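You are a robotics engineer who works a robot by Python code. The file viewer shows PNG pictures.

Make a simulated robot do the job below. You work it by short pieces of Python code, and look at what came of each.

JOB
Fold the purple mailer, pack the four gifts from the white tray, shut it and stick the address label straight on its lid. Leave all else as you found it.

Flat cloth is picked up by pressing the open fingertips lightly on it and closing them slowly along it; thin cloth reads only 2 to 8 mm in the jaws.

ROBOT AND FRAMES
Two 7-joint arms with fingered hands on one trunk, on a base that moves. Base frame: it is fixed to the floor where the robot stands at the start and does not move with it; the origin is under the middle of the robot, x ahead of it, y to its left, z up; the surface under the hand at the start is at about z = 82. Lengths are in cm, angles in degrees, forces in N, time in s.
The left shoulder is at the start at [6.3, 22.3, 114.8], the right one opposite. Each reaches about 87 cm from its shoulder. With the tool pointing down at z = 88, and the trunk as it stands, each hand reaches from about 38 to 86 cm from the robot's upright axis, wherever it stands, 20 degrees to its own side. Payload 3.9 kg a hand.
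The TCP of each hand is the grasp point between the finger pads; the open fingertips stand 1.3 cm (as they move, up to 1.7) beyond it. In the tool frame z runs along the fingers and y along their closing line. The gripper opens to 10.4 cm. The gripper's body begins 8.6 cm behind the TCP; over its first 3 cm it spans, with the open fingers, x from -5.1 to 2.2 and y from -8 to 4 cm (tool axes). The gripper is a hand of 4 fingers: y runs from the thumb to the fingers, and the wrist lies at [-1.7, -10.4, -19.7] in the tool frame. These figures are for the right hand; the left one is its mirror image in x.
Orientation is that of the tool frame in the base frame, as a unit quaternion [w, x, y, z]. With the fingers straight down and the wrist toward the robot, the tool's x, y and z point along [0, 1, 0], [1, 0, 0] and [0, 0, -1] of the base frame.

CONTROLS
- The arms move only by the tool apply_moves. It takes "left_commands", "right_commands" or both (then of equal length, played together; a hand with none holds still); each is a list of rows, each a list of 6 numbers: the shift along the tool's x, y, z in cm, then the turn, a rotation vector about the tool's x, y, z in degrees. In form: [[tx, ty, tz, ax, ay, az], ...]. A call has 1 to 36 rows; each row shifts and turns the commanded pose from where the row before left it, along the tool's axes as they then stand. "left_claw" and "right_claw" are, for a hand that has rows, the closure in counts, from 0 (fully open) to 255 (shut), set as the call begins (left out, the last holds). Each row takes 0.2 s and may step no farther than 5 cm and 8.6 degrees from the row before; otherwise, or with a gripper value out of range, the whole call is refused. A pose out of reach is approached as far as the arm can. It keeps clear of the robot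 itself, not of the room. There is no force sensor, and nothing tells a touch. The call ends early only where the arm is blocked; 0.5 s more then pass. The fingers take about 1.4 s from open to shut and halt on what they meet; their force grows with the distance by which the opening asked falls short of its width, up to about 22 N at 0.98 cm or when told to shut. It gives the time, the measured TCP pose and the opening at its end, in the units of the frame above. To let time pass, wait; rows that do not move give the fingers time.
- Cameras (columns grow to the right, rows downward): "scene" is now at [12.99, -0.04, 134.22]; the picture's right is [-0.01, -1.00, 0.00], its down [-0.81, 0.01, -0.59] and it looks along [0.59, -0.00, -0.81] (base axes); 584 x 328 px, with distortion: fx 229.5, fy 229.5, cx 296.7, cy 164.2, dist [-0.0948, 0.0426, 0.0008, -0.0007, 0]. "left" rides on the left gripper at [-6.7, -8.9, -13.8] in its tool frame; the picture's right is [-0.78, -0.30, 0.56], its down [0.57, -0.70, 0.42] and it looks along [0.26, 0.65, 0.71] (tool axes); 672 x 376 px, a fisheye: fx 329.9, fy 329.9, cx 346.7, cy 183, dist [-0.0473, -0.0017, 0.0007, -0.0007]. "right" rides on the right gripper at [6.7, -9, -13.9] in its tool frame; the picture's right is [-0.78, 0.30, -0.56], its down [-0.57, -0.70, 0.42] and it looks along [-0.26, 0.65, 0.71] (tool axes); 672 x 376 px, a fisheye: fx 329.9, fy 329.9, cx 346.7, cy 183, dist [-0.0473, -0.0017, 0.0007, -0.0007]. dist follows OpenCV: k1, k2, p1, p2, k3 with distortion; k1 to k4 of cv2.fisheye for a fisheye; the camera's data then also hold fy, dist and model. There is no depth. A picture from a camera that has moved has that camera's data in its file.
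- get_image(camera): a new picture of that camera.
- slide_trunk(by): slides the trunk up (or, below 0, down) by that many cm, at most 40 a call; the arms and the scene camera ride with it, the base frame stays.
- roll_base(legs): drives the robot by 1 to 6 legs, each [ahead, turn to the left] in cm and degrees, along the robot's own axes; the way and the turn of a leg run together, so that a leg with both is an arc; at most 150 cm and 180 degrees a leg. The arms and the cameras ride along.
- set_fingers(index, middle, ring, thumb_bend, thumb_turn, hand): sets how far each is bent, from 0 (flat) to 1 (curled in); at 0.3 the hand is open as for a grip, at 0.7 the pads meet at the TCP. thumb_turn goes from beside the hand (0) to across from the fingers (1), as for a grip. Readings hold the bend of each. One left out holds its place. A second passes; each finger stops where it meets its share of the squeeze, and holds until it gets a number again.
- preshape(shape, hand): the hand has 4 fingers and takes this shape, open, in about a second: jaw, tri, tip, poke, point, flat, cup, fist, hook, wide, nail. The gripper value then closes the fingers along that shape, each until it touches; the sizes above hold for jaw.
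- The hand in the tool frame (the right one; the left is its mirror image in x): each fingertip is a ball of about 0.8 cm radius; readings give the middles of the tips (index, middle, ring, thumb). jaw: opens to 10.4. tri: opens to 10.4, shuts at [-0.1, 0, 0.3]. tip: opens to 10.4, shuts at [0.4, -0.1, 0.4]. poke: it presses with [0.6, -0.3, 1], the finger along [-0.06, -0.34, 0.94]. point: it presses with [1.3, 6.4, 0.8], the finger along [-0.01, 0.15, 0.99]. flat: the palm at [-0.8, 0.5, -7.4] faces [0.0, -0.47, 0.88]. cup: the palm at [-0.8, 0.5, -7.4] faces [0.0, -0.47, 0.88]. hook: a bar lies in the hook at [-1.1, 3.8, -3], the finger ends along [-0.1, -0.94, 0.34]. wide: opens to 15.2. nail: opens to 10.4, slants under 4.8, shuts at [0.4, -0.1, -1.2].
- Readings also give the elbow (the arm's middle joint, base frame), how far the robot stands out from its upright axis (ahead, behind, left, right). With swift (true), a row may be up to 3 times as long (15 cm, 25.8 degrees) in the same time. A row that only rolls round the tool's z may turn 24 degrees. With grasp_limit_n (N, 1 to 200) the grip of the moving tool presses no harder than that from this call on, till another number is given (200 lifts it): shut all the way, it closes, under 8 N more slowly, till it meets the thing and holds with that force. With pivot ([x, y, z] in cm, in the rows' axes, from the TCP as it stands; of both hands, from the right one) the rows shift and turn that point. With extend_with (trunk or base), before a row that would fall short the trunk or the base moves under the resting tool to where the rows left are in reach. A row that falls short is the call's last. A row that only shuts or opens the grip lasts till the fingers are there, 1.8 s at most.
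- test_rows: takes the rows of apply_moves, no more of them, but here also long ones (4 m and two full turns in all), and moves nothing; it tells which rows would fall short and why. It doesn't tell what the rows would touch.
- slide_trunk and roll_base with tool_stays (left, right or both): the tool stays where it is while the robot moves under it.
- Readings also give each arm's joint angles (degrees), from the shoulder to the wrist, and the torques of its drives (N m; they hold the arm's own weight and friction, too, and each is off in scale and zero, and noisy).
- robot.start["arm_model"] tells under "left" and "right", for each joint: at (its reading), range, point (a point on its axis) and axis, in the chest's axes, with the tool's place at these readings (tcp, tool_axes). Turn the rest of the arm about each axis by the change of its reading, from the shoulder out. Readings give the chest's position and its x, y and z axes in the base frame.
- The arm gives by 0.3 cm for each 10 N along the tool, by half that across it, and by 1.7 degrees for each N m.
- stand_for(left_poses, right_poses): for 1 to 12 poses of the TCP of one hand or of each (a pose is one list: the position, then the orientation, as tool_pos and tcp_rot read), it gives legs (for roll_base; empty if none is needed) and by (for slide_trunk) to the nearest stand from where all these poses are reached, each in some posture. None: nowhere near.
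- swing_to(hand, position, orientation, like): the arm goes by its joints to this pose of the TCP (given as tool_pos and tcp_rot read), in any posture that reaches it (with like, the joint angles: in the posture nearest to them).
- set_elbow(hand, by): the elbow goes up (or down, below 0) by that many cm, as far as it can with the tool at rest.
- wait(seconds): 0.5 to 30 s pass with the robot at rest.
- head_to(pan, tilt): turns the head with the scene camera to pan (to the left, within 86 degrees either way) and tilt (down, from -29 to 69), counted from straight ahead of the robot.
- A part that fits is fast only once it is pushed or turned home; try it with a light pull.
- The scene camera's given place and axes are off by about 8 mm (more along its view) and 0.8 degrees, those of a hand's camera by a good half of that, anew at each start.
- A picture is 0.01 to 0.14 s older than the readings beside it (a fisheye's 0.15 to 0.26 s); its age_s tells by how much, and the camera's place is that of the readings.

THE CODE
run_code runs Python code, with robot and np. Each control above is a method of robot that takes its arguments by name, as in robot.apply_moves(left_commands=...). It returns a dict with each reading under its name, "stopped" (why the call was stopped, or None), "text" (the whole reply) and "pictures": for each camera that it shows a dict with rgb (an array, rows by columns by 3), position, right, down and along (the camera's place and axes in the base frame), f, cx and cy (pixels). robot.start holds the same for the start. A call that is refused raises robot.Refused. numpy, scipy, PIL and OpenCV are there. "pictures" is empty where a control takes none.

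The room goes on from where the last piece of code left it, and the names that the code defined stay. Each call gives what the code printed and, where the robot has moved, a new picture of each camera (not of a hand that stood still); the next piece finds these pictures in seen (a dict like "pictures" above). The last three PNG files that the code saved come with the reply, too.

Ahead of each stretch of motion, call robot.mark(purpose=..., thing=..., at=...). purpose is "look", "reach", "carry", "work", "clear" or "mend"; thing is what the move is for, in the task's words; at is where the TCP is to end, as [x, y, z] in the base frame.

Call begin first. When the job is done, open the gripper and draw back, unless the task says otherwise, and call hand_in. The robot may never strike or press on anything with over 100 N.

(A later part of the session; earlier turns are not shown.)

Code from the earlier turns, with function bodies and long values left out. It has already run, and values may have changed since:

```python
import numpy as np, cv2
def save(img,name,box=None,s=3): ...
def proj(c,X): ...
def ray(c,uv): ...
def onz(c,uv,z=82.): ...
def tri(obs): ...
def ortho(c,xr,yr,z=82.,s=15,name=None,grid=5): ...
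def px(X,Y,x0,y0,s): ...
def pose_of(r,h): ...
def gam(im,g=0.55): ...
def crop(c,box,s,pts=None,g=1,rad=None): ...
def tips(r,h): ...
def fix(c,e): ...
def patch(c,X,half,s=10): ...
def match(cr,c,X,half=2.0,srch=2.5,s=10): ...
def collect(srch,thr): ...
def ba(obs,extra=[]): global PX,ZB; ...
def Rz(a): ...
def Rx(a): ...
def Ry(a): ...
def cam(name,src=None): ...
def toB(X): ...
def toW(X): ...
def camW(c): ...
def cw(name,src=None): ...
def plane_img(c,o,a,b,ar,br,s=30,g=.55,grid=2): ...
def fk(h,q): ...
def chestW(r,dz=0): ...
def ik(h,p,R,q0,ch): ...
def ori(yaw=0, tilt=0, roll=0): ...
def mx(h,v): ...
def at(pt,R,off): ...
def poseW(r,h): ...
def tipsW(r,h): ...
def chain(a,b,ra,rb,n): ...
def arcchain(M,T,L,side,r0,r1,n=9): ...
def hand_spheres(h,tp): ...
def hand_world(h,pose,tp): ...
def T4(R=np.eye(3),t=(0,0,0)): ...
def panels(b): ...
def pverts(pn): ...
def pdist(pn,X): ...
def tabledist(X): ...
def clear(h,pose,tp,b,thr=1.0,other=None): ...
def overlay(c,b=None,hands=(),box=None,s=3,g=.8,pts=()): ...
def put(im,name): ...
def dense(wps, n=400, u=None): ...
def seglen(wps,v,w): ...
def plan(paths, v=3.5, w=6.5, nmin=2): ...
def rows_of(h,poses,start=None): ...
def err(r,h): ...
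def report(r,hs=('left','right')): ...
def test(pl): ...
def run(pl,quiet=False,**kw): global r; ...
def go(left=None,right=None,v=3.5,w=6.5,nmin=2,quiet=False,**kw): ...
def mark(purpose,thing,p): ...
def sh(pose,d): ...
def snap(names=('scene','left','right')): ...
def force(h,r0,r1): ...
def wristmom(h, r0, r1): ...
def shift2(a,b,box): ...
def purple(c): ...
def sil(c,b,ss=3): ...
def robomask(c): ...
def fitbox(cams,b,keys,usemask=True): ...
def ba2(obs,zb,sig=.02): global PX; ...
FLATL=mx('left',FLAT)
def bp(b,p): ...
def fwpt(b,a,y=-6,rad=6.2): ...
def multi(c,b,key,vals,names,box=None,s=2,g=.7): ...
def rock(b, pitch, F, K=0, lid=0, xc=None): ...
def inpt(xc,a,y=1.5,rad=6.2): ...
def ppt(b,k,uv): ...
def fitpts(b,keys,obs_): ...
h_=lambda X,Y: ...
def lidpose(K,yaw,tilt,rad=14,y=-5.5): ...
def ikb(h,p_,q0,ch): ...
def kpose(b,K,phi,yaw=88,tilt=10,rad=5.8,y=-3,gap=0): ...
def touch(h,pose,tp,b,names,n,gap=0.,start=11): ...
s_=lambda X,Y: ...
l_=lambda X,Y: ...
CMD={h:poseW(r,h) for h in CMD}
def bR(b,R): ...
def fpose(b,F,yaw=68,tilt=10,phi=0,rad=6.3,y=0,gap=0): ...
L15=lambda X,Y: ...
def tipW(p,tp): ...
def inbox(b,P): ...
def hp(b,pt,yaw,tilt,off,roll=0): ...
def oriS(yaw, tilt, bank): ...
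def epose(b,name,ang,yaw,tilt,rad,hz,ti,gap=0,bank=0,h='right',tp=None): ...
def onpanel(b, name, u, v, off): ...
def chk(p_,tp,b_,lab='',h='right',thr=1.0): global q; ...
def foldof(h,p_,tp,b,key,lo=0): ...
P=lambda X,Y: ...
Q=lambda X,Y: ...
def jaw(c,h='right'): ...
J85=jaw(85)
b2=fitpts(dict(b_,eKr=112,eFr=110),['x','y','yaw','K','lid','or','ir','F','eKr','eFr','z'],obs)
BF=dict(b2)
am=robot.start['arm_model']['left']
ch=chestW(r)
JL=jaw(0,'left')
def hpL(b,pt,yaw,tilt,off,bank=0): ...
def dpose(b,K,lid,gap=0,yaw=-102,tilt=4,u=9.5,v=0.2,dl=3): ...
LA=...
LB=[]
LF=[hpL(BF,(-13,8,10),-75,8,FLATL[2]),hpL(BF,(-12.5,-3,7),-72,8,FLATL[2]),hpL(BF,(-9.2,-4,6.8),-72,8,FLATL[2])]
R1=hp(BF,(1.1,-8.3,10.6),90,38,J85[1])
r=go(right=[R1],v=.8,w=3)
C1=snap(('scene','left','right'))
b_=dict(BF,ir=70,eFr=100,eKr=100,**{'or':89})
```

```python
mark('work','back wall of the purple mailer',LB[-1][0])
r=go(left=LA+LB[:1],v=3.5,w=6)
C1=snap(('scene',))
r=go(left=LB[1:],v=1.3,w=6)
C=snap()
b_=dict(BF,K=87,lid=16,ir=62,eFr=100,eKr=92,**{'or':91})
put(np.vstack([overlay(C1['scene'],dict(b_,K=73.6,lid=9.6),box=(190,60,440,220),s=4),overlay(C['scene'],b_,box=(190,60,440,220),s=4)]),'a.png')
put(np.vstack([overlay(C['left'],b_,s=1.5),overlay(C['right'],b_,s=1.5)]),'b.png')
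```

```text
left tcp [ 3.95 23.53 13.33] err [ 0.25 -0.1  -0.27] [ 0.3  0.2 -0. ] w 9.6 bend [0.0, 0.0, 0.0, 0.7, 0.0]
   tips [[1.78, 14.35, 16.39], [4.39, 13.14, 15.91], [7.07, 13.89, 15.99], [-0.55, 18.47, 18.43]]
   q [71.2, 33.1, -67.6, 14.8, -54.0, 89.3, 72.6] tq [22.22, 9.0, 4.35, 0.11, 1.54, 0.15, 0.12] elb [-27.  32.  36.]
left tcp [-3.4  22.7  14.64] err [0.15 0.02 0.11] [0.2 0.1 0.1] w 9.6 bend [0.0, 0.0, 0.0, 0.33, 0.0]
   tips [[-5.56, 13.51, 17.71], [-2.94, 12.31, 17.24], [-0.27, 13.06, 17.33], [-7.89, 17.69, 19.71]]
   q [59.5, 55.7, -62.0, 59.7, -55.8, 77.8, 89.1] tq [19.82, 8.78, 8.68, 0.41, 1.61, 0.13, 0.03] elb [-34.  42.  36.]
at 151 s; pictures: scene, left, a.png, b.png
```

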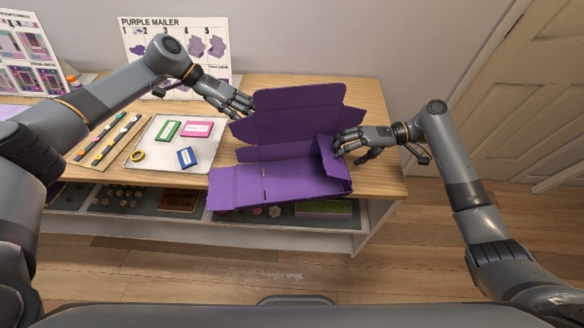

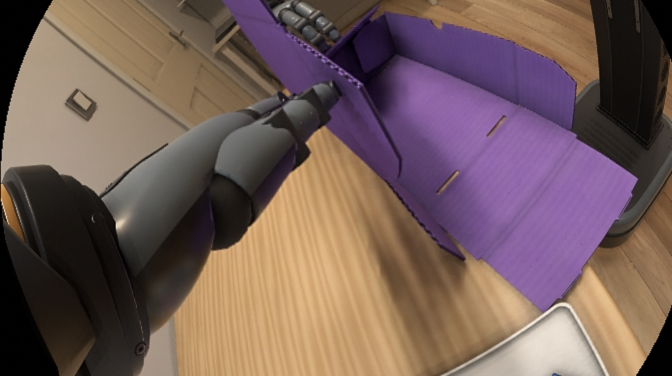

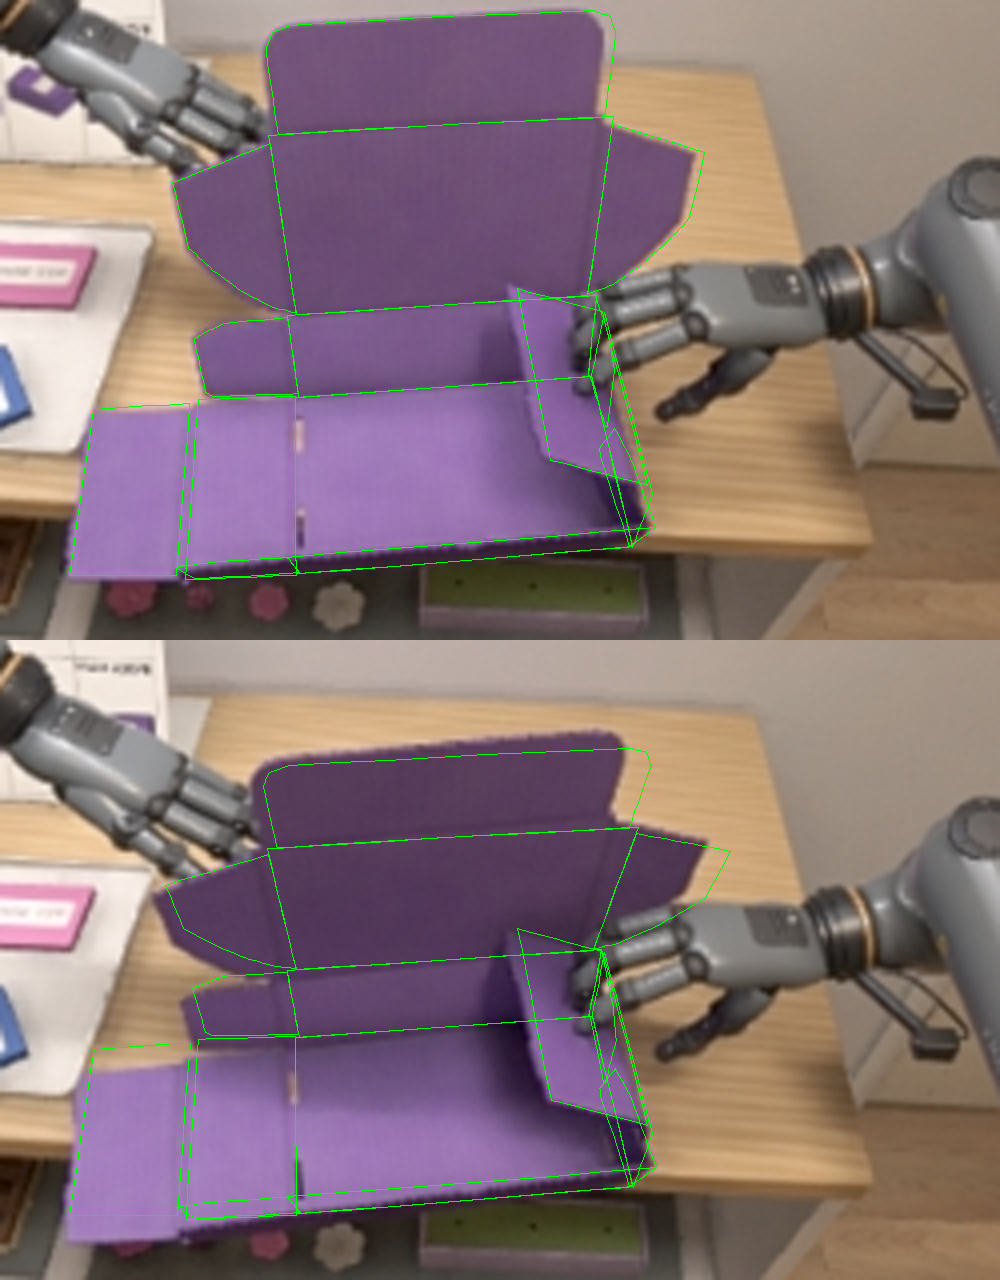

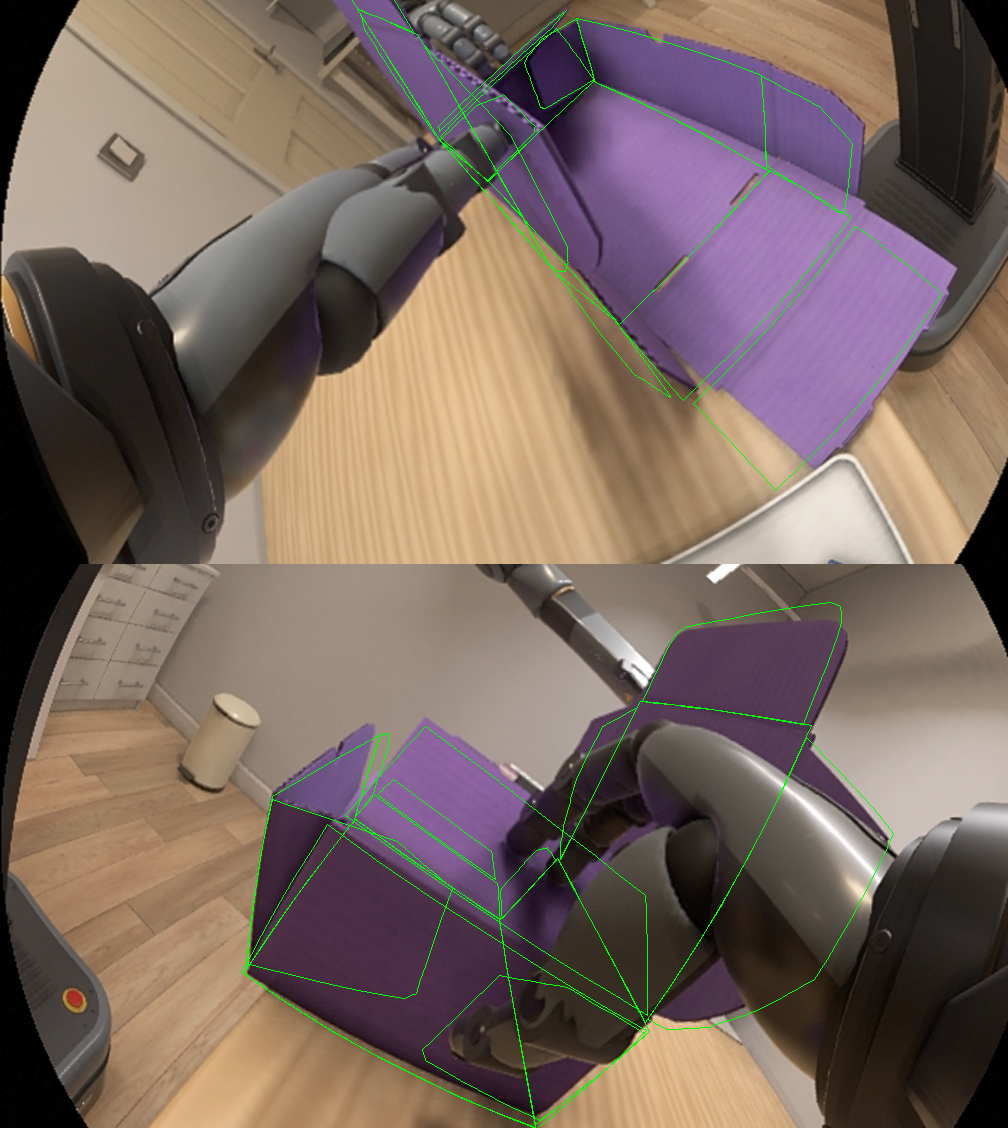

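```python
sc,lc,rc=C['scene'],C['left'],C['right']
put(crop(lc,(300,0,672,330),3,g=.65),'a.png')
put(crop(sc,(200,70,400,220),5.5,g=.65),'b.png')
put(crop(rc,(300,220,560,376),4,g=.55),'c.png')
b3=fitbox([sc,rc],dict(b_,yaw=10,x=-12.4,y=.8,K=84,lid=17,dl=8,ol=0),['x','y','yaw','K','lid','dl','eKl']);print(b3)
```

```text
{'x': -12.71, 'y': 1.3, 'yaw': 11.33, 'F': 71.98, 'K': 83.41, 'lid': 16.65, 'ol': 0, 'eKr': 92, 'eKl': -5.36, 'eFr': 100, 'eFl': 1.03, 'ir': 62, 'or': 91, 'dl': 2.24}
at 151 s; pictures: a.png, b.png, c.png
```

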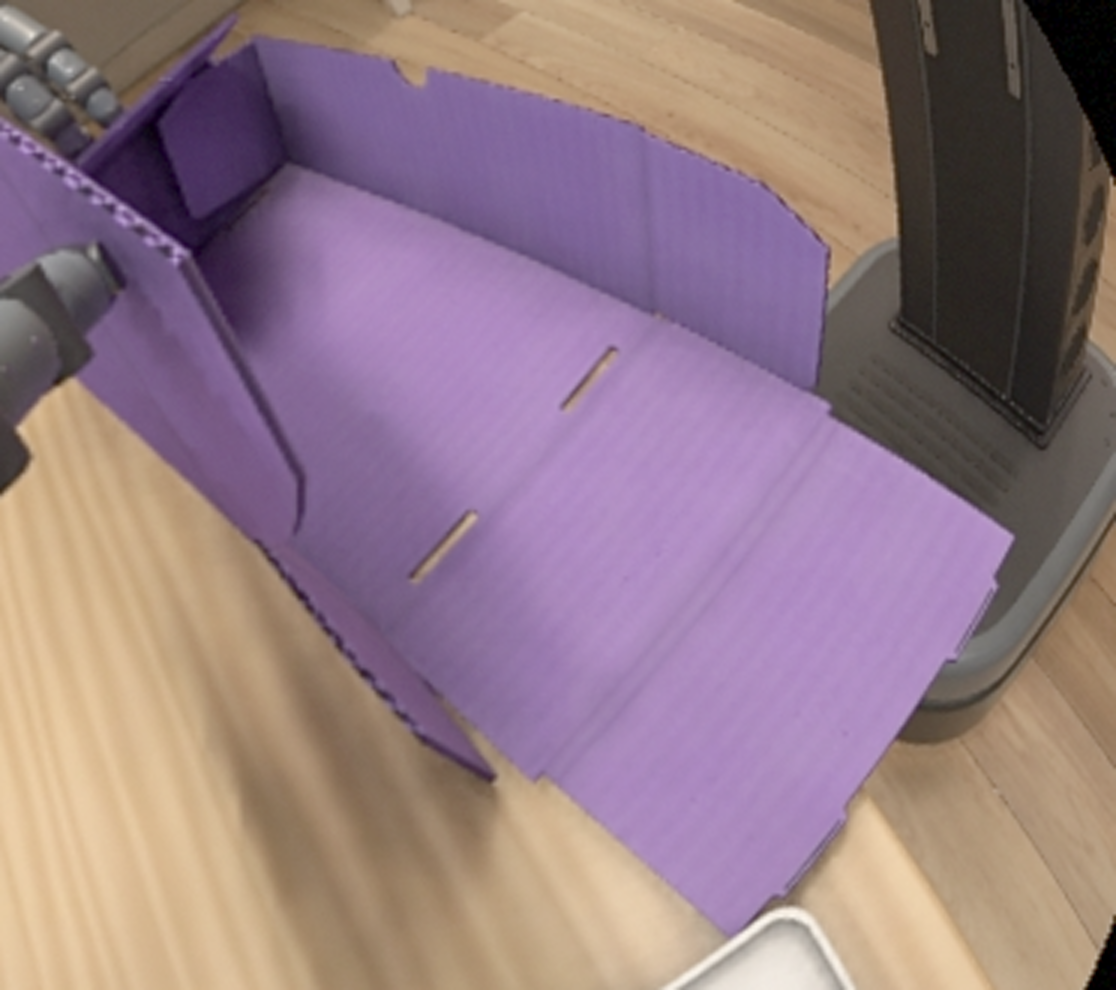

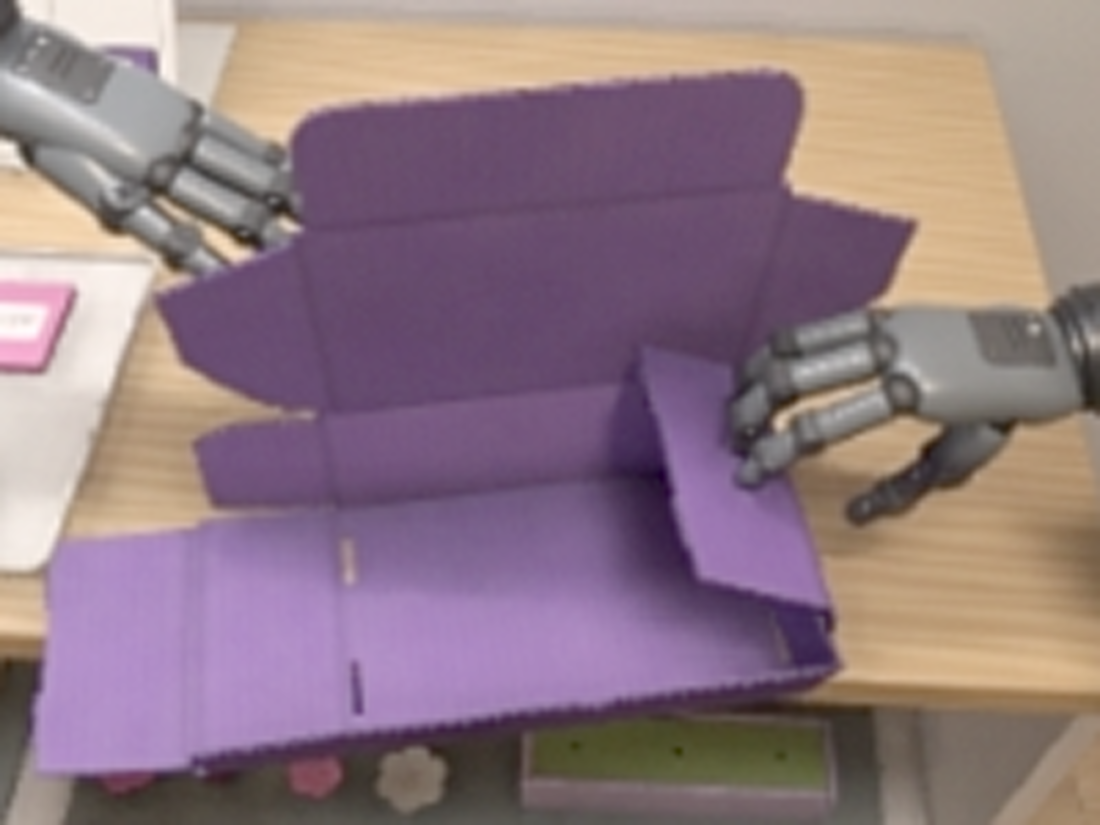

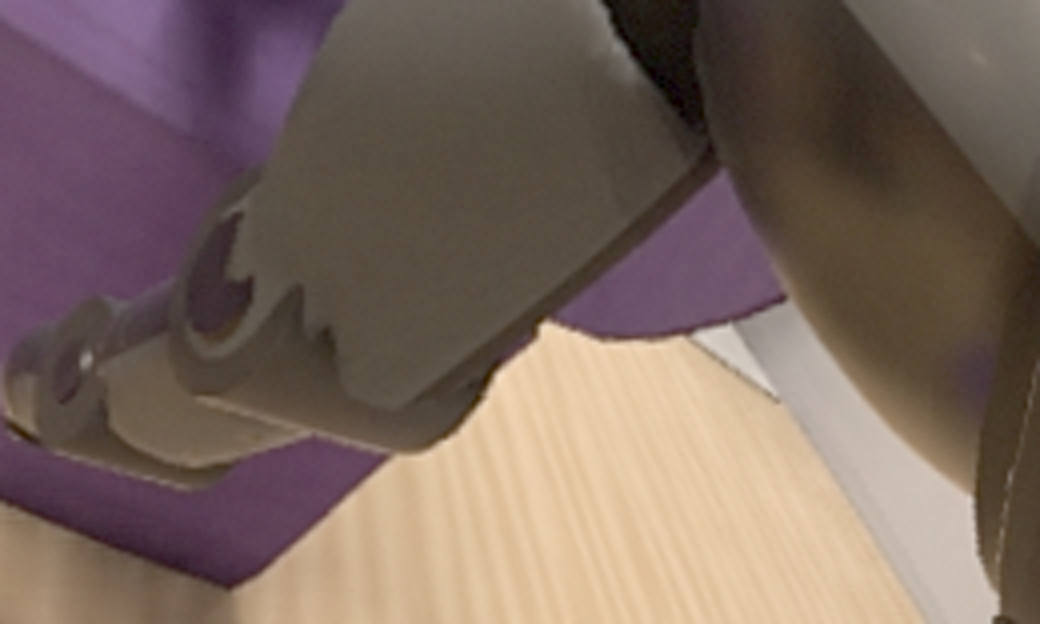

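```python
Q=lambda X,Y:px(X,Y,300,0,3);P=lambda X,Y:px(X,Y,200,70,5.5)
obs=[(lc,'base',(-2.6,11.85),Q(566,408)),(lc,'base',(-5.9,11.85),Q(615,349)),(lc,'base',(2.6,11.85),Q(473,513)),(lc,'base',(5.9,11.85),Q(414,581)),(lc,'il',(-7.4,7.7),Q(1014,537)),(lc,'ol',(8.1,7.9),Q(533,780)),(lc,'ol',(-8.1,7.9),Q(829,402)),
(lc,'base',(-8,-12.4),Q(287,163)),(lc,'F',(-7.8,-12.1),Q(254,37)),(lc,'F',(-7.8,12.1),Q(642,127)),(lc,'eFr',(-6.1,-7.6),Q(158,122)),(lc,'eFr',(-.8,-7.6),Q(192,217)),(lc,'ir',(-7.4,-7.7),Q(235,14)),(lc,'eKl',(6.1,7.6),Q(494,780)),
(sc,'dr',(12.5,-6.9),P(916,222)),(sc,'dl',(12.5,6.9),P(156,296)),(sc,'lid',(15.6,-11.4),P(790,187)),(sc,'K',(7.9,11.7),P(318,413)),(sc,'ir',(7.4,-7.7),P(640,345)),(sc,'ir',(-7.4,-7.7),P(696,577)),(sc,'base',(4.25,11.85),P(348,562)),(sc,'or',(-8.1,-7.9),P(833,622)),
(rc,'or',(-8.1,0),L15(247,968-564)),(rc,'or',(-8.1,-7.9),L15(336,817-564)),(rc,'ir',(-7.4,-7.7),L15(425,717-564)),(rc,'or',(8.1,0),px(232,588,300,220,4)),(rc,'K',(7.9,-11.7),px(543,320,300,220,4))]
b2=fitpts(dict(b3),['x','y','yaw','K','lid','or','ir','F','eFr','dl','eKl','z'],obs)
print(np.round(inbox(b2,tipsW(r,'right')),1),np.round(inbox(b2,tipW(CMD['right'],J85)),1))
```

```text
{'x': -12.61, 'y': 1.23, 'yaw': 11.7, 'K': 81.29, 'lid': 21.58, 'or': 93.15, 'ir': 58.84, 'F': 71.49, 'eFr': 105.37, 'dl': 0.08, 'eKl': -5.76, 'z': 0.22} res [ 0.3  1.2  1.   0.5  2.6  1.2  1.2  1.   2.2  1.7  0.2  0.4  1.5 26.1
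  1.6  1.4  1.5  1.8  1.2  0.5  0.5  0.6  0.8  1.1  0.5  1.9  1.9]
[[ -1.   -9.1  10.8]
 [  1.2  -9.3  10.9]
 [  3.3  -9.6  11.1]
 [ -0.4 -16.1   5.5]] [[ -1.   -8.9  10.6]
 [  1.2  -9.   10.6]
 [  3.4  -9.4  10.9]
 [ -0.4 -15.9   5.4]]
at 151 s; pictures: none, as the robot has not moved
```

```python
import time
Ca=snap();time.sleep(2.0);Cb=snap()
def flow(ca,cb,pts,w=12):
    a=cv2.cvtColor(ca['rgb'],cv2.COLOR_RGB2GRAY);b=cv2.cvtColor(cb['rgb'],cv2.COLOR_RGB2GRAY)
    p0=np.array(pts,np.float32).reshape(-1,1,2);p1,st,_=cv2.calcOpticalFlowPyrLK(a,b,p0,None,winSize=(2*w+1,2*w+1),maxLevel=2)
    return np.round((p1-p0).reshape(-1,2),2).tolist()
ptsL=[Q(1014,537),Q(590,378),Q(443,547),Q(254,37),Q(494,780),Q(830,250),Q(235,14)]
print(flow(C['left'],Ca['left'],ptsL));print(flow(Ca['left'],Cb['left'],ptsL))
ptsR=[L15(247,968-564),L15(336,817-564),L15(425,717-564),L15(272,795-564),L15(845,630-564)]
print(flow(C['right'],Ca['right'],ptsR));print(flow(Ca['right'],Cb['right'],ptsR))
```

```text
[[-0.029999999329447746, 0.019999999552965164], [-0.029999999329447746, 0.03999999910593033], [0.07999999821186066, -0.10000000149011612], [0.03999999910593033, -0.03999999910593033], [0.07999999821186066, 0.07000000029802322], [0.0, -0.05000000074505806], [0.029999999329447746, -0.029999999329447746]]
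[[-0.009999999776482582, 0.0], [-0.029999999329447746, 0.029999999329447746], [0.019999999552965164, -0.019999999552965164], [0.05000000074505806, -0.029999999329447746], [0.03999999910593033, 0.03999999910593033], [0.009999999776482582, -0.019999999552965164], [0.05999999865889549, -0.03999999910593033]]
[[-0.10000000149011612, 0.05000000074505806], [0.12999999523162842, -0.07999999821186066], [-0.05999999865889549, -0.7300000190734863], [-0.05000000074505806, -0.14000000059604645], [0.2199999988079071, 0.2199999988079071]]
[[0.03999999910593033, -0.019999999552965164], [-0.05000000074505806, 0.029999999329447746], [0.019999999552965164, 0.3199999928474426], [0.019999999552965164, 0.05999999865889549], [-0.10999999940395355, -0.07999999821186066]]
at 151 s; pictures: none, as the robot has not moved
```

```python
BF=dict(b2);BF.pop('z');BF.update(K=82,lid=19,eKr=100)
q=r['left_joint angles'];ch=chestW(r)
print(np.round(inbox(BF,tipW(CMD['left'],FLATL)),1))
BR=dict(BF,K=76,lid=12)
LA=[hpL(BF,(14.5,14,16.5),-103,4,FLATL[1]),hpL(BF,(14,21,16),-100,4,FLATL[1]),hpL(BF,(6,21.5,15.5),-96,4,FLATL[1]),hpL(BF,(-5,14,13),-90,5,FLATL[1]),hpL(BF,(-14,2,10),-84,6,FLATL[1]),hpL(BF,(-12.6,-4,6.8),-80,6,FLATL[2])]
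for p_ in LA: chk(p_,FLATL,BR,h='left',thr=2)
def fposeL(b,F,yaw=-80,tilt=6,rad=6.3,y=-6.5,gap=0):
    b=dict(b,F=F);M=panels(b)['F'][0]
    return touch('left',at(ppt(b,'F',(-rad,y)),bR(b,ori(yaw,tilt)),FLATL[2]),FLATL,b,['F','eFl'],-M[:3,2],gap+.05,4),b
LB=[]
for F_,gap in [(71.5,.6),(80,0),(89.5,0)]:
    p_,b_=fposeL(BR,F_,gap=gap);LB.append(p_);chk(p_,FLATL,b_,F_,h='left',thr=2)
t_=test(plan({'left':LA+LB},v=3.5,w=6))
```

```text
[[ 9.1 10.6 17.6]
 [11.5  9.1 16.9]
 [14.4  9.  17.5]
 [ 8.  15.2 19.7]]
 [[12.0, 15.4, 17.2], [14.5, 14.0, 16.5], [17.4, 14.1, 17.2], [10.6, 20.0, 19.4]] [61, 57, -67, 52, -50, 80, 83] 0.0 ['dl-thumbtip 0.9']
 [[11.4, 22.3, 16.7], [14.0, 21.0, 16.0], [16.9, 21.2, 16.7], [9.8, 26.8, 18.9]] [59, 66, -70, 54, -44, 80, 78] 0.0 []
 [[3.3, 22.6, 16.2], [6.0, 21.5, 15.5], [8.9, 21.9, 16.2], [1.4, 27.0, 18.4]] [48, 85, -68, 84, -41, 65, 83] 0.0 []
 [[-7.8, 14.8, 13.7], [-5.0, 14.0, 13.0], [-2.2, 14.7, 13.7], [-10.1, 19.0, 15.8]] [39, 97, -70, 117, -44, 39, 94] 0.0 []
 [[-16.8, 2.5, 10.7], [-14.0, 2.0, 10.0], [-11.3, 3.0, 10.7], [-19.6, 6.5, 12.7]] [31, 81, -62, 131, -95, 30, 150] 0.0 []
 [[-18.1, -4.9, 6.9], [-15.2, -5.2, 6.1], [-12.6, -4.0, 6.8], [-21.1, -1.1, 8.8]] [0, 42, -35, 127, -128, 59, 153] 0.0 ['F-ringtip 1.4']
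71.5 [[-17.0, -7.4, 5.6], [-14.2, -7.7, 4.9], [-11.5, -6.5, 5.6], [-20.1, -3.6, 7.6]] [-7, 25, -30, 122, -136, 67, 142] 0.0 ['F-ring 0.7']
80 [[-15.4, -7.4, 6.2], [-12.6, -7.7, 5.5], [-10.0, -6.5, 6.2], [-18.5, -3.6, 8.2]] [-6, 21, -27, 120, -136, 70, 139] 0.0 ['F-ringtip 0.1']
89.5 [[-14.4, -7.4, 6.4], [-11.6, -7.7, 5.7], [-8.9, -6.5, 6.4], [-17.5, -3.6, 8.4]] [-5, 21, -25, 119, -135, 71, 139] 0.0 ['F-ringtip 0.0']
20 rows: every row is in reach
left fingertips at the last pose, as now bent (base frame): [[25.6, -42.1, 88.5], [28.4, -42.6, 88.1], [30.9, -41.1, 88.2], [22.2, -38.6, 90.4]]
at 151 s; pictures: scene
```

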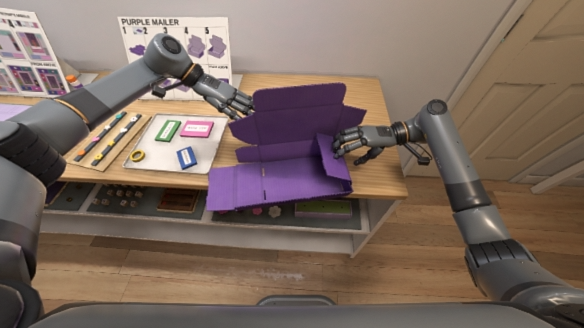

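```python
LA=[hpL(BF,(15,11,16.7),-103,4,FLATL[1]),hpL(BF,(15,20,16),-100,4,FLATL[1])]+LA[2:]
mark('reach','front wall of the purple mailer',LB[0][0])
r=go(left=LA+LB[:1],v=3.8,w=6)
C=snap();sc,lc,rc=C['scene'],C['left'],C['right']
b3=fitbox([sc],dict(BF,K=78,lid=12),['x','y','yaw','K','lid']);print(b3)
put(overlay(sc,b3,box=(190,60,440,250),s=4),'a.png')
put(np.vstack([overlay(lc,b3,s=1.5),overlay(rc,b3,s=1.5)]),'b.png')
```

```text
left tcp [-29.37  -0.22   2.07] err [ 0.29  0.01 -0.16] [0.3 0.2 0.3] w 9.6 bend [0.01, 0.0, 0.0, 0.7, 0.0]
   tips [[-27.34, -9.33, 5.43], [-24.46, -9.28, 5.0], [-22.27, -7.37, 5.22], [-31.27, -6.55, 7.25]]
   q [21.4, 49.8, -53.9, 121.2, -127.5, 46.6, 169.6] tq [9.38, 4.86, 6.21, 5.9, 0.98, -0.95, 0.12] elb [-46.  44.  22.]
{'x': -12.08, 'y': 1.26, 'yaw': 11.79, 'F': 71.49, 'K': 88.09, 'lid': 8.95, 'ol': 0, 'eKr': 100, 'eKl': -5.76, 'eFr': 105.37, 'eFl': 1.03, 'ir': 58.84, 'or': 93.15, 'dl': 0.08}
at 155 s; pictures: scene, left, a.png, b.png
```

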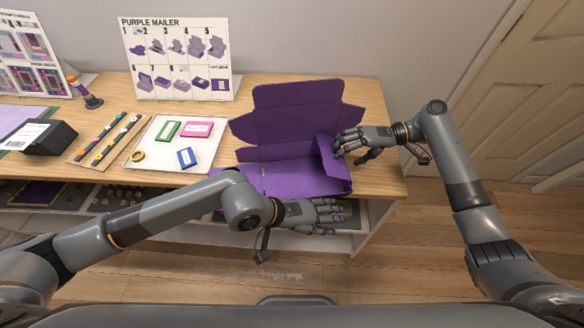

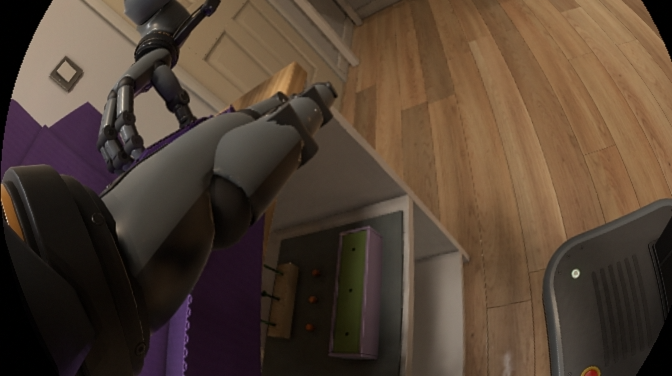

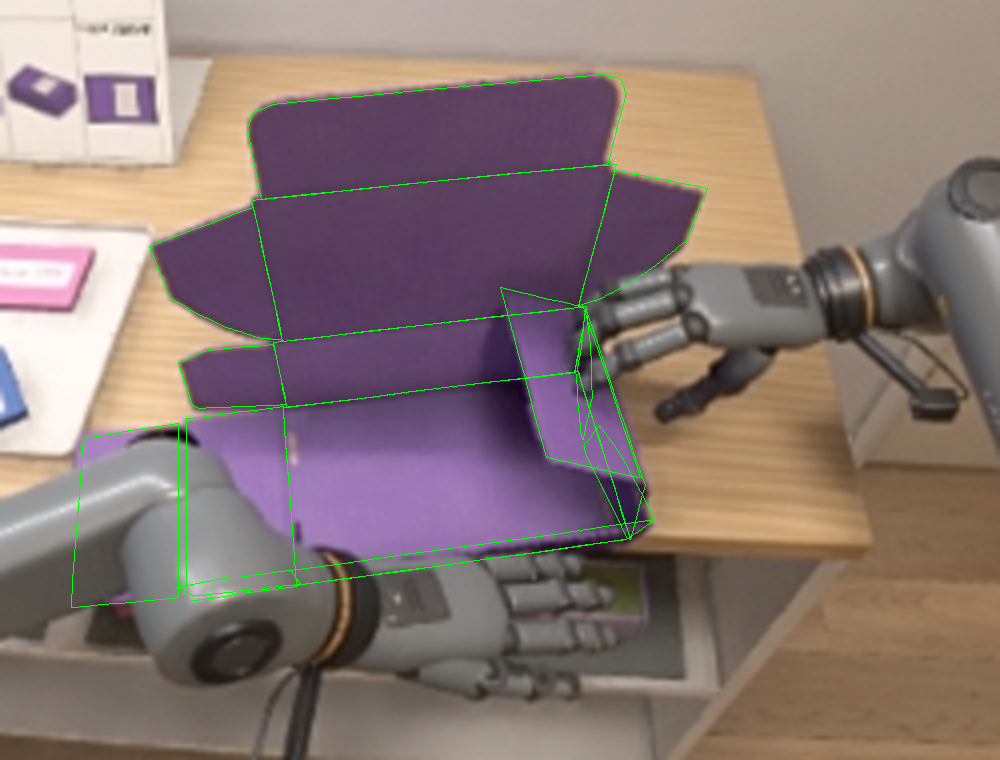

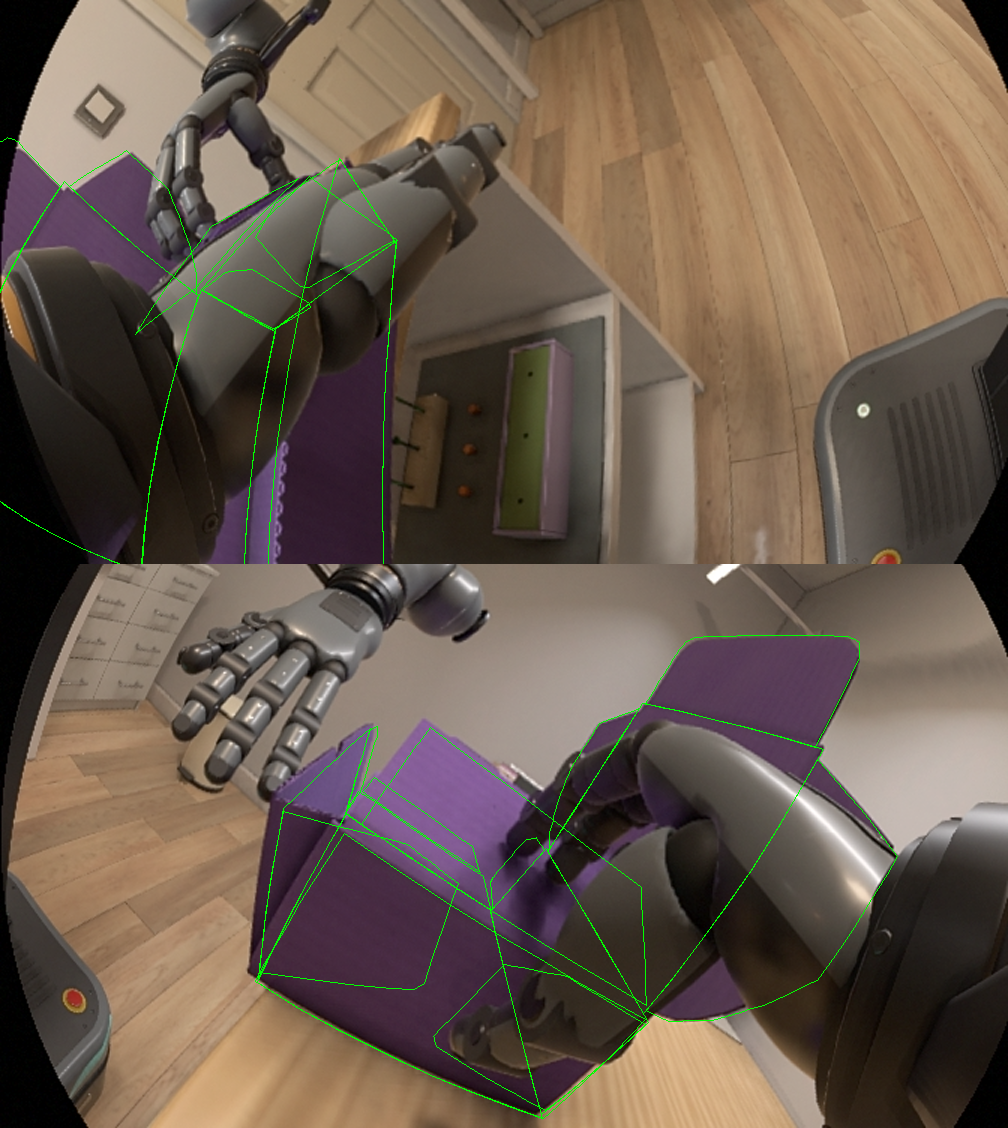

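```python
BF.update(K=83,lid=13)
def rpose(b,o,i,rr,tilt,tp,X=1.1,yaw=90,h='right'):
    s='r' if h=='right' else 'l';b_=dict(b,**{'o'+s:o,'i'+s:i});M=panels(b_)['i'+s][0]
    return touch(h,at(ppt(b_,'i'+s,(X,-rr if h=='right' else rr)),bR(b,ori(yaw,tilt)),tp[1]),tp,b_,['i'+s],-M[:3,2],.05,4),b_
Lq=[fposeL(BF,80)[0],fposeL(BF,86)[0],fposeL(BF,89)[0],fposeL(BF,90)[0]]
Rq=[CMD['right'],rpose(BF,91.5,65,3.6,38,J85,yaw=87)[0],rpose(BF,91,77,4.3,38,J85,yaw=88.5)[0],rpose(BF,90.5,91,5,37,J85)[0]]
q=r['right_joint angles']
for p_ in Rq: chk(p_,J85,dict(BF,F=88,eFr=91,eKr=91,ir=90,**{'or':90.5}),thr=.6)
t_=test(plan({'left':Lq,'right':Rq},v=.7,w=3))
if 'every row' in t_['text']:
    mark('work','front wall and right side wall of the purple mailer',Rq[-1][0])
    r0=r;r=go(left=Lq,right=Rq,v=.7,w=3)
    C=snap();sc,lc,rc=C['scene'],C['left'],C['right']
    b_=dict(BF,F=88,eFr=91,eKr=91,ir=90,**{'or':90.5})
    print(np.round(inbox(BF,tipsW(r,'right')),1),np.round(inbox(BF,tipsW(r,'left')),1))
    put(np.vstack([overlay(sc,b_,box=(190,60,440,220),s=4),crop(sc,(190,60,440,220),4,g=.7)]),'a.png')
    put(np.vstack([overlay(lc,b_,s=1.5),overlay(rc,b_,s=1.5)]),'b.png')
```

```text
[[-1.0, -8.9, 10.6], [1.2, -9.0, 10.6], [3.4, -9.4, 10.9], [-0.4, -15.9, 5.4]] [20, 37, -11, 86, 114, -86, -79] 0.0 []
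 [[-1.0, -8.9, 10.8], [1.1, -8.9, 10.8], [3.3, -9.2, 11.1], [-0.4, -15.8, 5.6]] [21, 40, -13, 86, 117, -84, -80] 0.0 []
 [[-1.0, -7.9, 10.3], [1.1, -7.8, 10.3], [3.3, -8.1, 10.6], [-0.2, -14.8, 5.1]] [23, 39, -16, 85, 118, -84, -81] 0.0 []
 [[-1.0, -6.9, 9.2], [1.1, -6.8, 9.2], [3.3, -7.1, 9.5], [0.0, -13.9, 4.2]] [24, 39, -18, 83, 117, -84, -82] 0.0 ['ir-middletip -0.0']
8 rows: every row is in reach
left fingertips at the last pose, as now bent (base frame): [[25.6, -42.1, 88.5], [28.5, -42.6, 88.1], [31.0, -41.1, 88.3], [22.4, -38.6, 90.4]]
right fingertips at the last pose, as now bent (base frame): [[38.7, -41.5, 91.5], [40.9, -41.5, 91.5], [43.1, -41.6, 91.8], [39.9, -48.4, 86.4]]
left tcp [-26.99   0.2    3.09] err [ 0.07 -0.11  0.03] [0.3 0.2 0.2] w 9.6 bend [0.01, 0.0, 0.0, 0.7, 0.0]
   tips [[-24.99, -8.91, 6.45], [-22.11, -8.87, 6.02], [-19.85, -7.17, 6.53], [-28.91, -6.13, 8.27]]
   q [15.3, 43.6, -44.0, 118.1, -124.8, 53.6, 159.7] tq [10.43, 3.75, 6.79, 6.27, 1.09, -1.15, 0.13] elb [-48.  41.  20.]
right tcp [-10.39  -9.5    7.28] err [ 0.03 -0.18  0.06] [ 0.2  0.  -0.1] w 6.84 bend [0.43, 0.43, 0.43, 0.44, 0.99]
   tips [[-12.15, -6.15, 9.52], [-10.02, -5.64, 9.56], [-7.88, -5.48, 9.9], [-9.7, -12.79, 4.38]]
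   q [21.5, 29.5, -7.8, 83.6, 106.2, -91.5, -79.0] tq [13.68, 5.86, 5.31, 6.58, 0.56, 0.16, 0.19] elb [-40. -34.  18.]
[[ -1.   -7.3   9.5]
 [  1.1  -7.3   9.6]
 [  3.3  -7.5   9.9]
 [  0.  -14.3   4.4]] [[-14.2  -7.4   6.5]
 [-11.4  -8.    6. ]
 [ -8.8  -6.8   6.5]
 [-17.5  -3.9   8.3]]
at 158 s; pictures: scene, right, left, a.png, b.png
```

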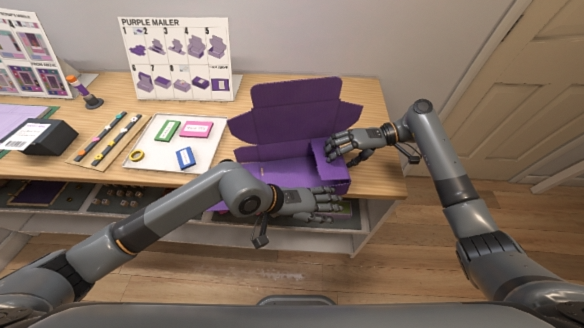

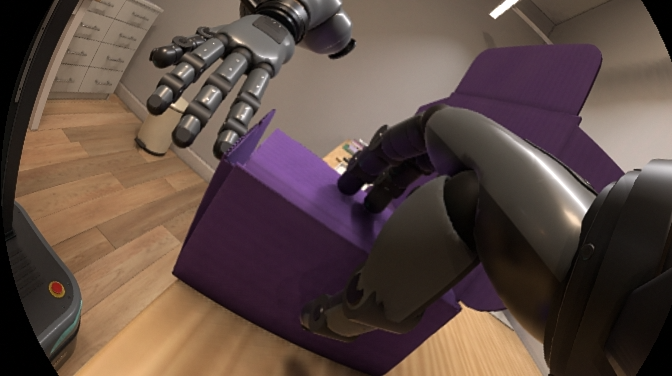

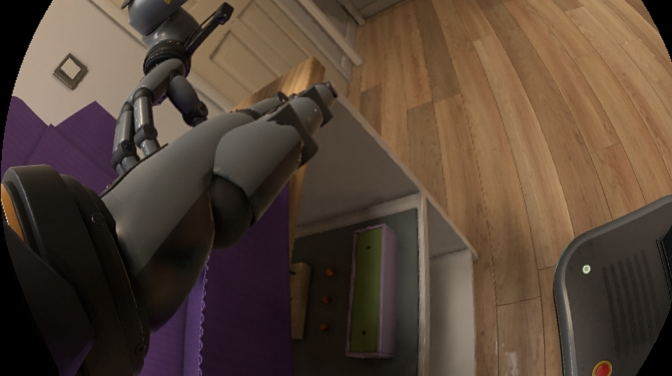

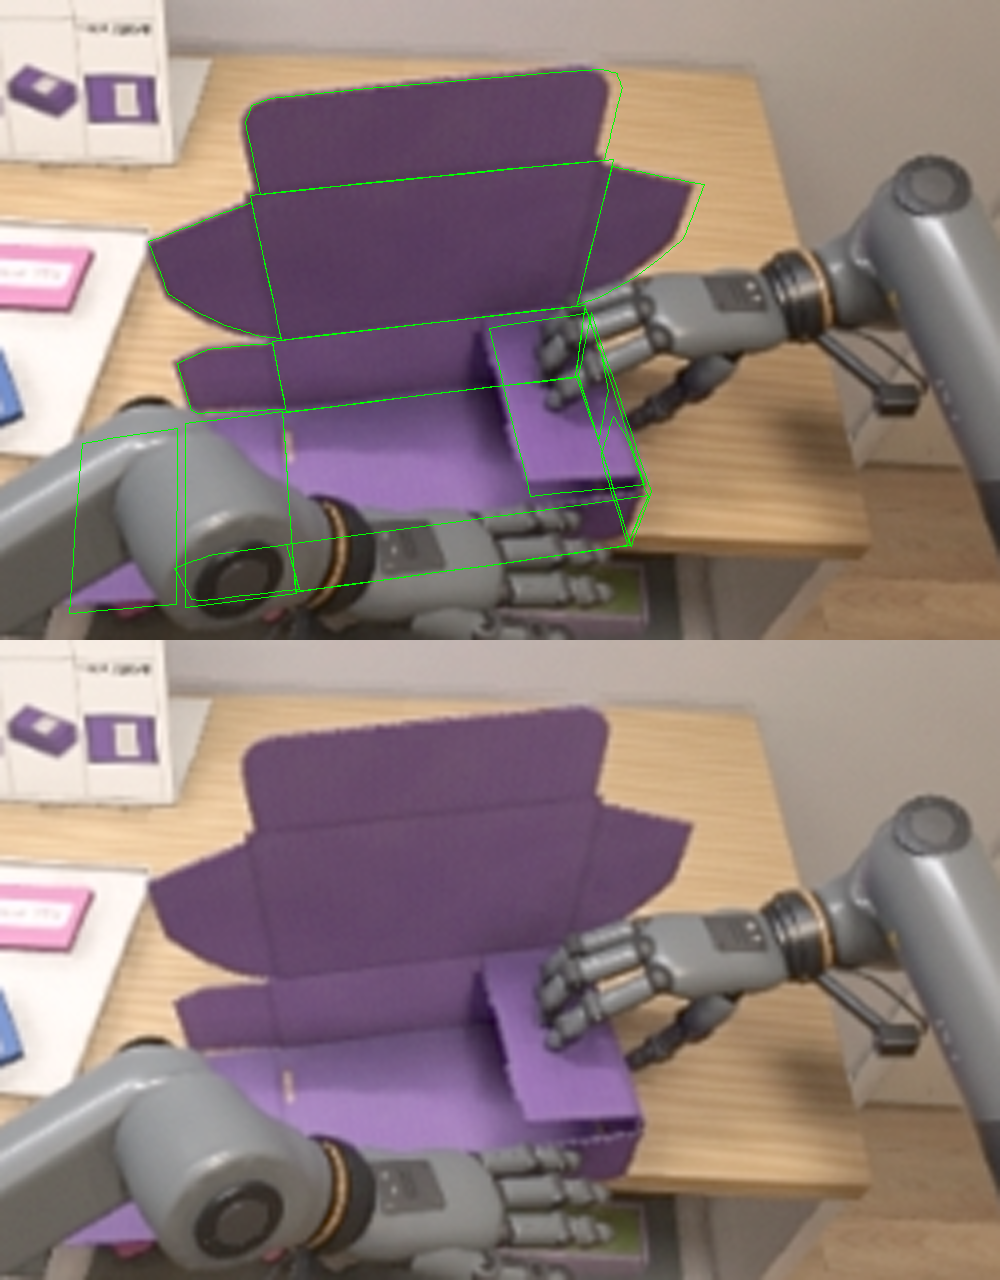

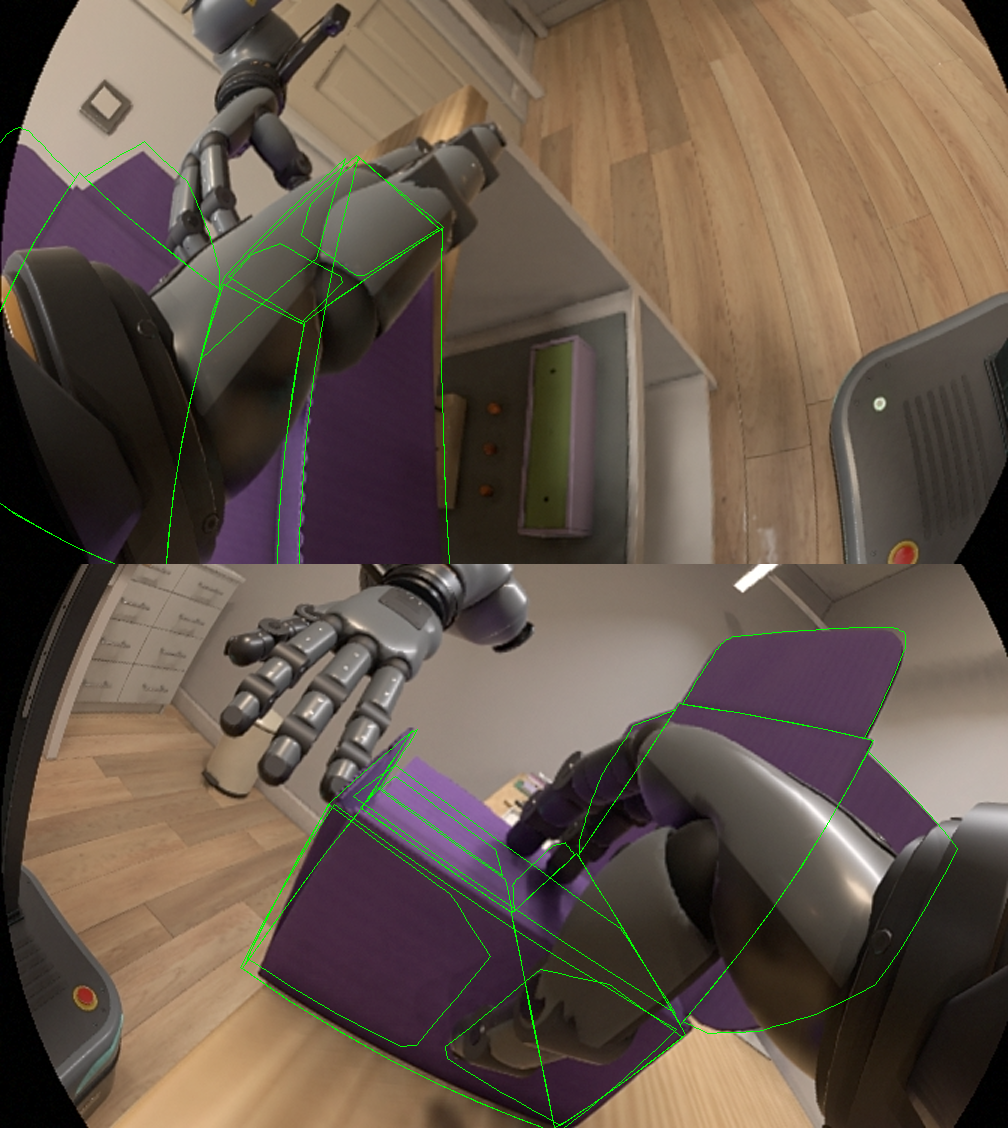

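```python
P=lambda X,Y:px(X,Y,190,60,4)
put(crop(rc,(150,90,330,300),5,g=.55),'c.png')
obs=[(sc,'dr',(12.5,-6.9),P(693,184)),(sc,'dl',(12.5,6.9),P(148,243)),(sc,'lid',(15.6,-11.4),P(601,158)),(sc,'K',(7.9,11.7),P(270,337)),(sc,'ir',(7.4,-7.7),P(480,319)),(sc,'ir',(-7.4,-7.7),P(526,480)),(sc,'base',(4.25,11.85),P(289,447)),(sc,'F',(-7.8,-12.1),P(643,489)),
(rc,'or',(-8.1,0),L15(259,974-564)),(rc,'or',(-8.1,-7.9),L15(350,811-564)),(rc,'ir',(-7.4,-7.7),L15(411,757-564)),(rc,'F',(-7.8,-12.1),L15(334,803-564)),(rc,'or',(8.1,-7.9),L15(692,1027-564)),(rc,'lid',(15.6,-11.4),L15(871,740-564))]
b2=fitpts(dict(b_),['x','y','yaw','K','lid','or','ir','F','z'],obs)
print(np.round(inbox(b2,tipsW(r,'right')),1),np.round(inbox(b2,tipW(CMD['right'],J85)),1),np.round(inbox(b2,tipsW(r,'left')),1))
put(overlay(rc,b2,box=(150,20,630,376),s=2.2),'b.png')
```

```text
{'x': -12.27, 'y': 1.49, 'yaw': 12.83, 'K': 82.94, 'lid': 14.77, 'or': 90.61, 'ir': 85.33, 'F': 84.41, 'z': 0.13} res [1.5 1.4 1.7 0.6 1.1 1.3 0.2 1.4 3.2 1.5 0.7 1.2 5.3 0.5]
[[ -1.6  -7.5   9.5]
 [  0.6  -7.4   9.6]
 [  2.7  -7.8   9.9]
 [ -0.7 -14.5   4.4]] [[ -1.6  -7.1   9.2]
 [  0.6  -7.    9.2]
 [  2.8  -7.3   9.5]
 [ -0.7 -14.1   4.2]] [[-14.7  -7.3   6.5]
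 [-11.9  -7.9   6. ]
 [ -9.3  -6.8   6.5]
 [-17.9  -3.7   8.3]]
at 158 s; pictures: c.png, b.png
```

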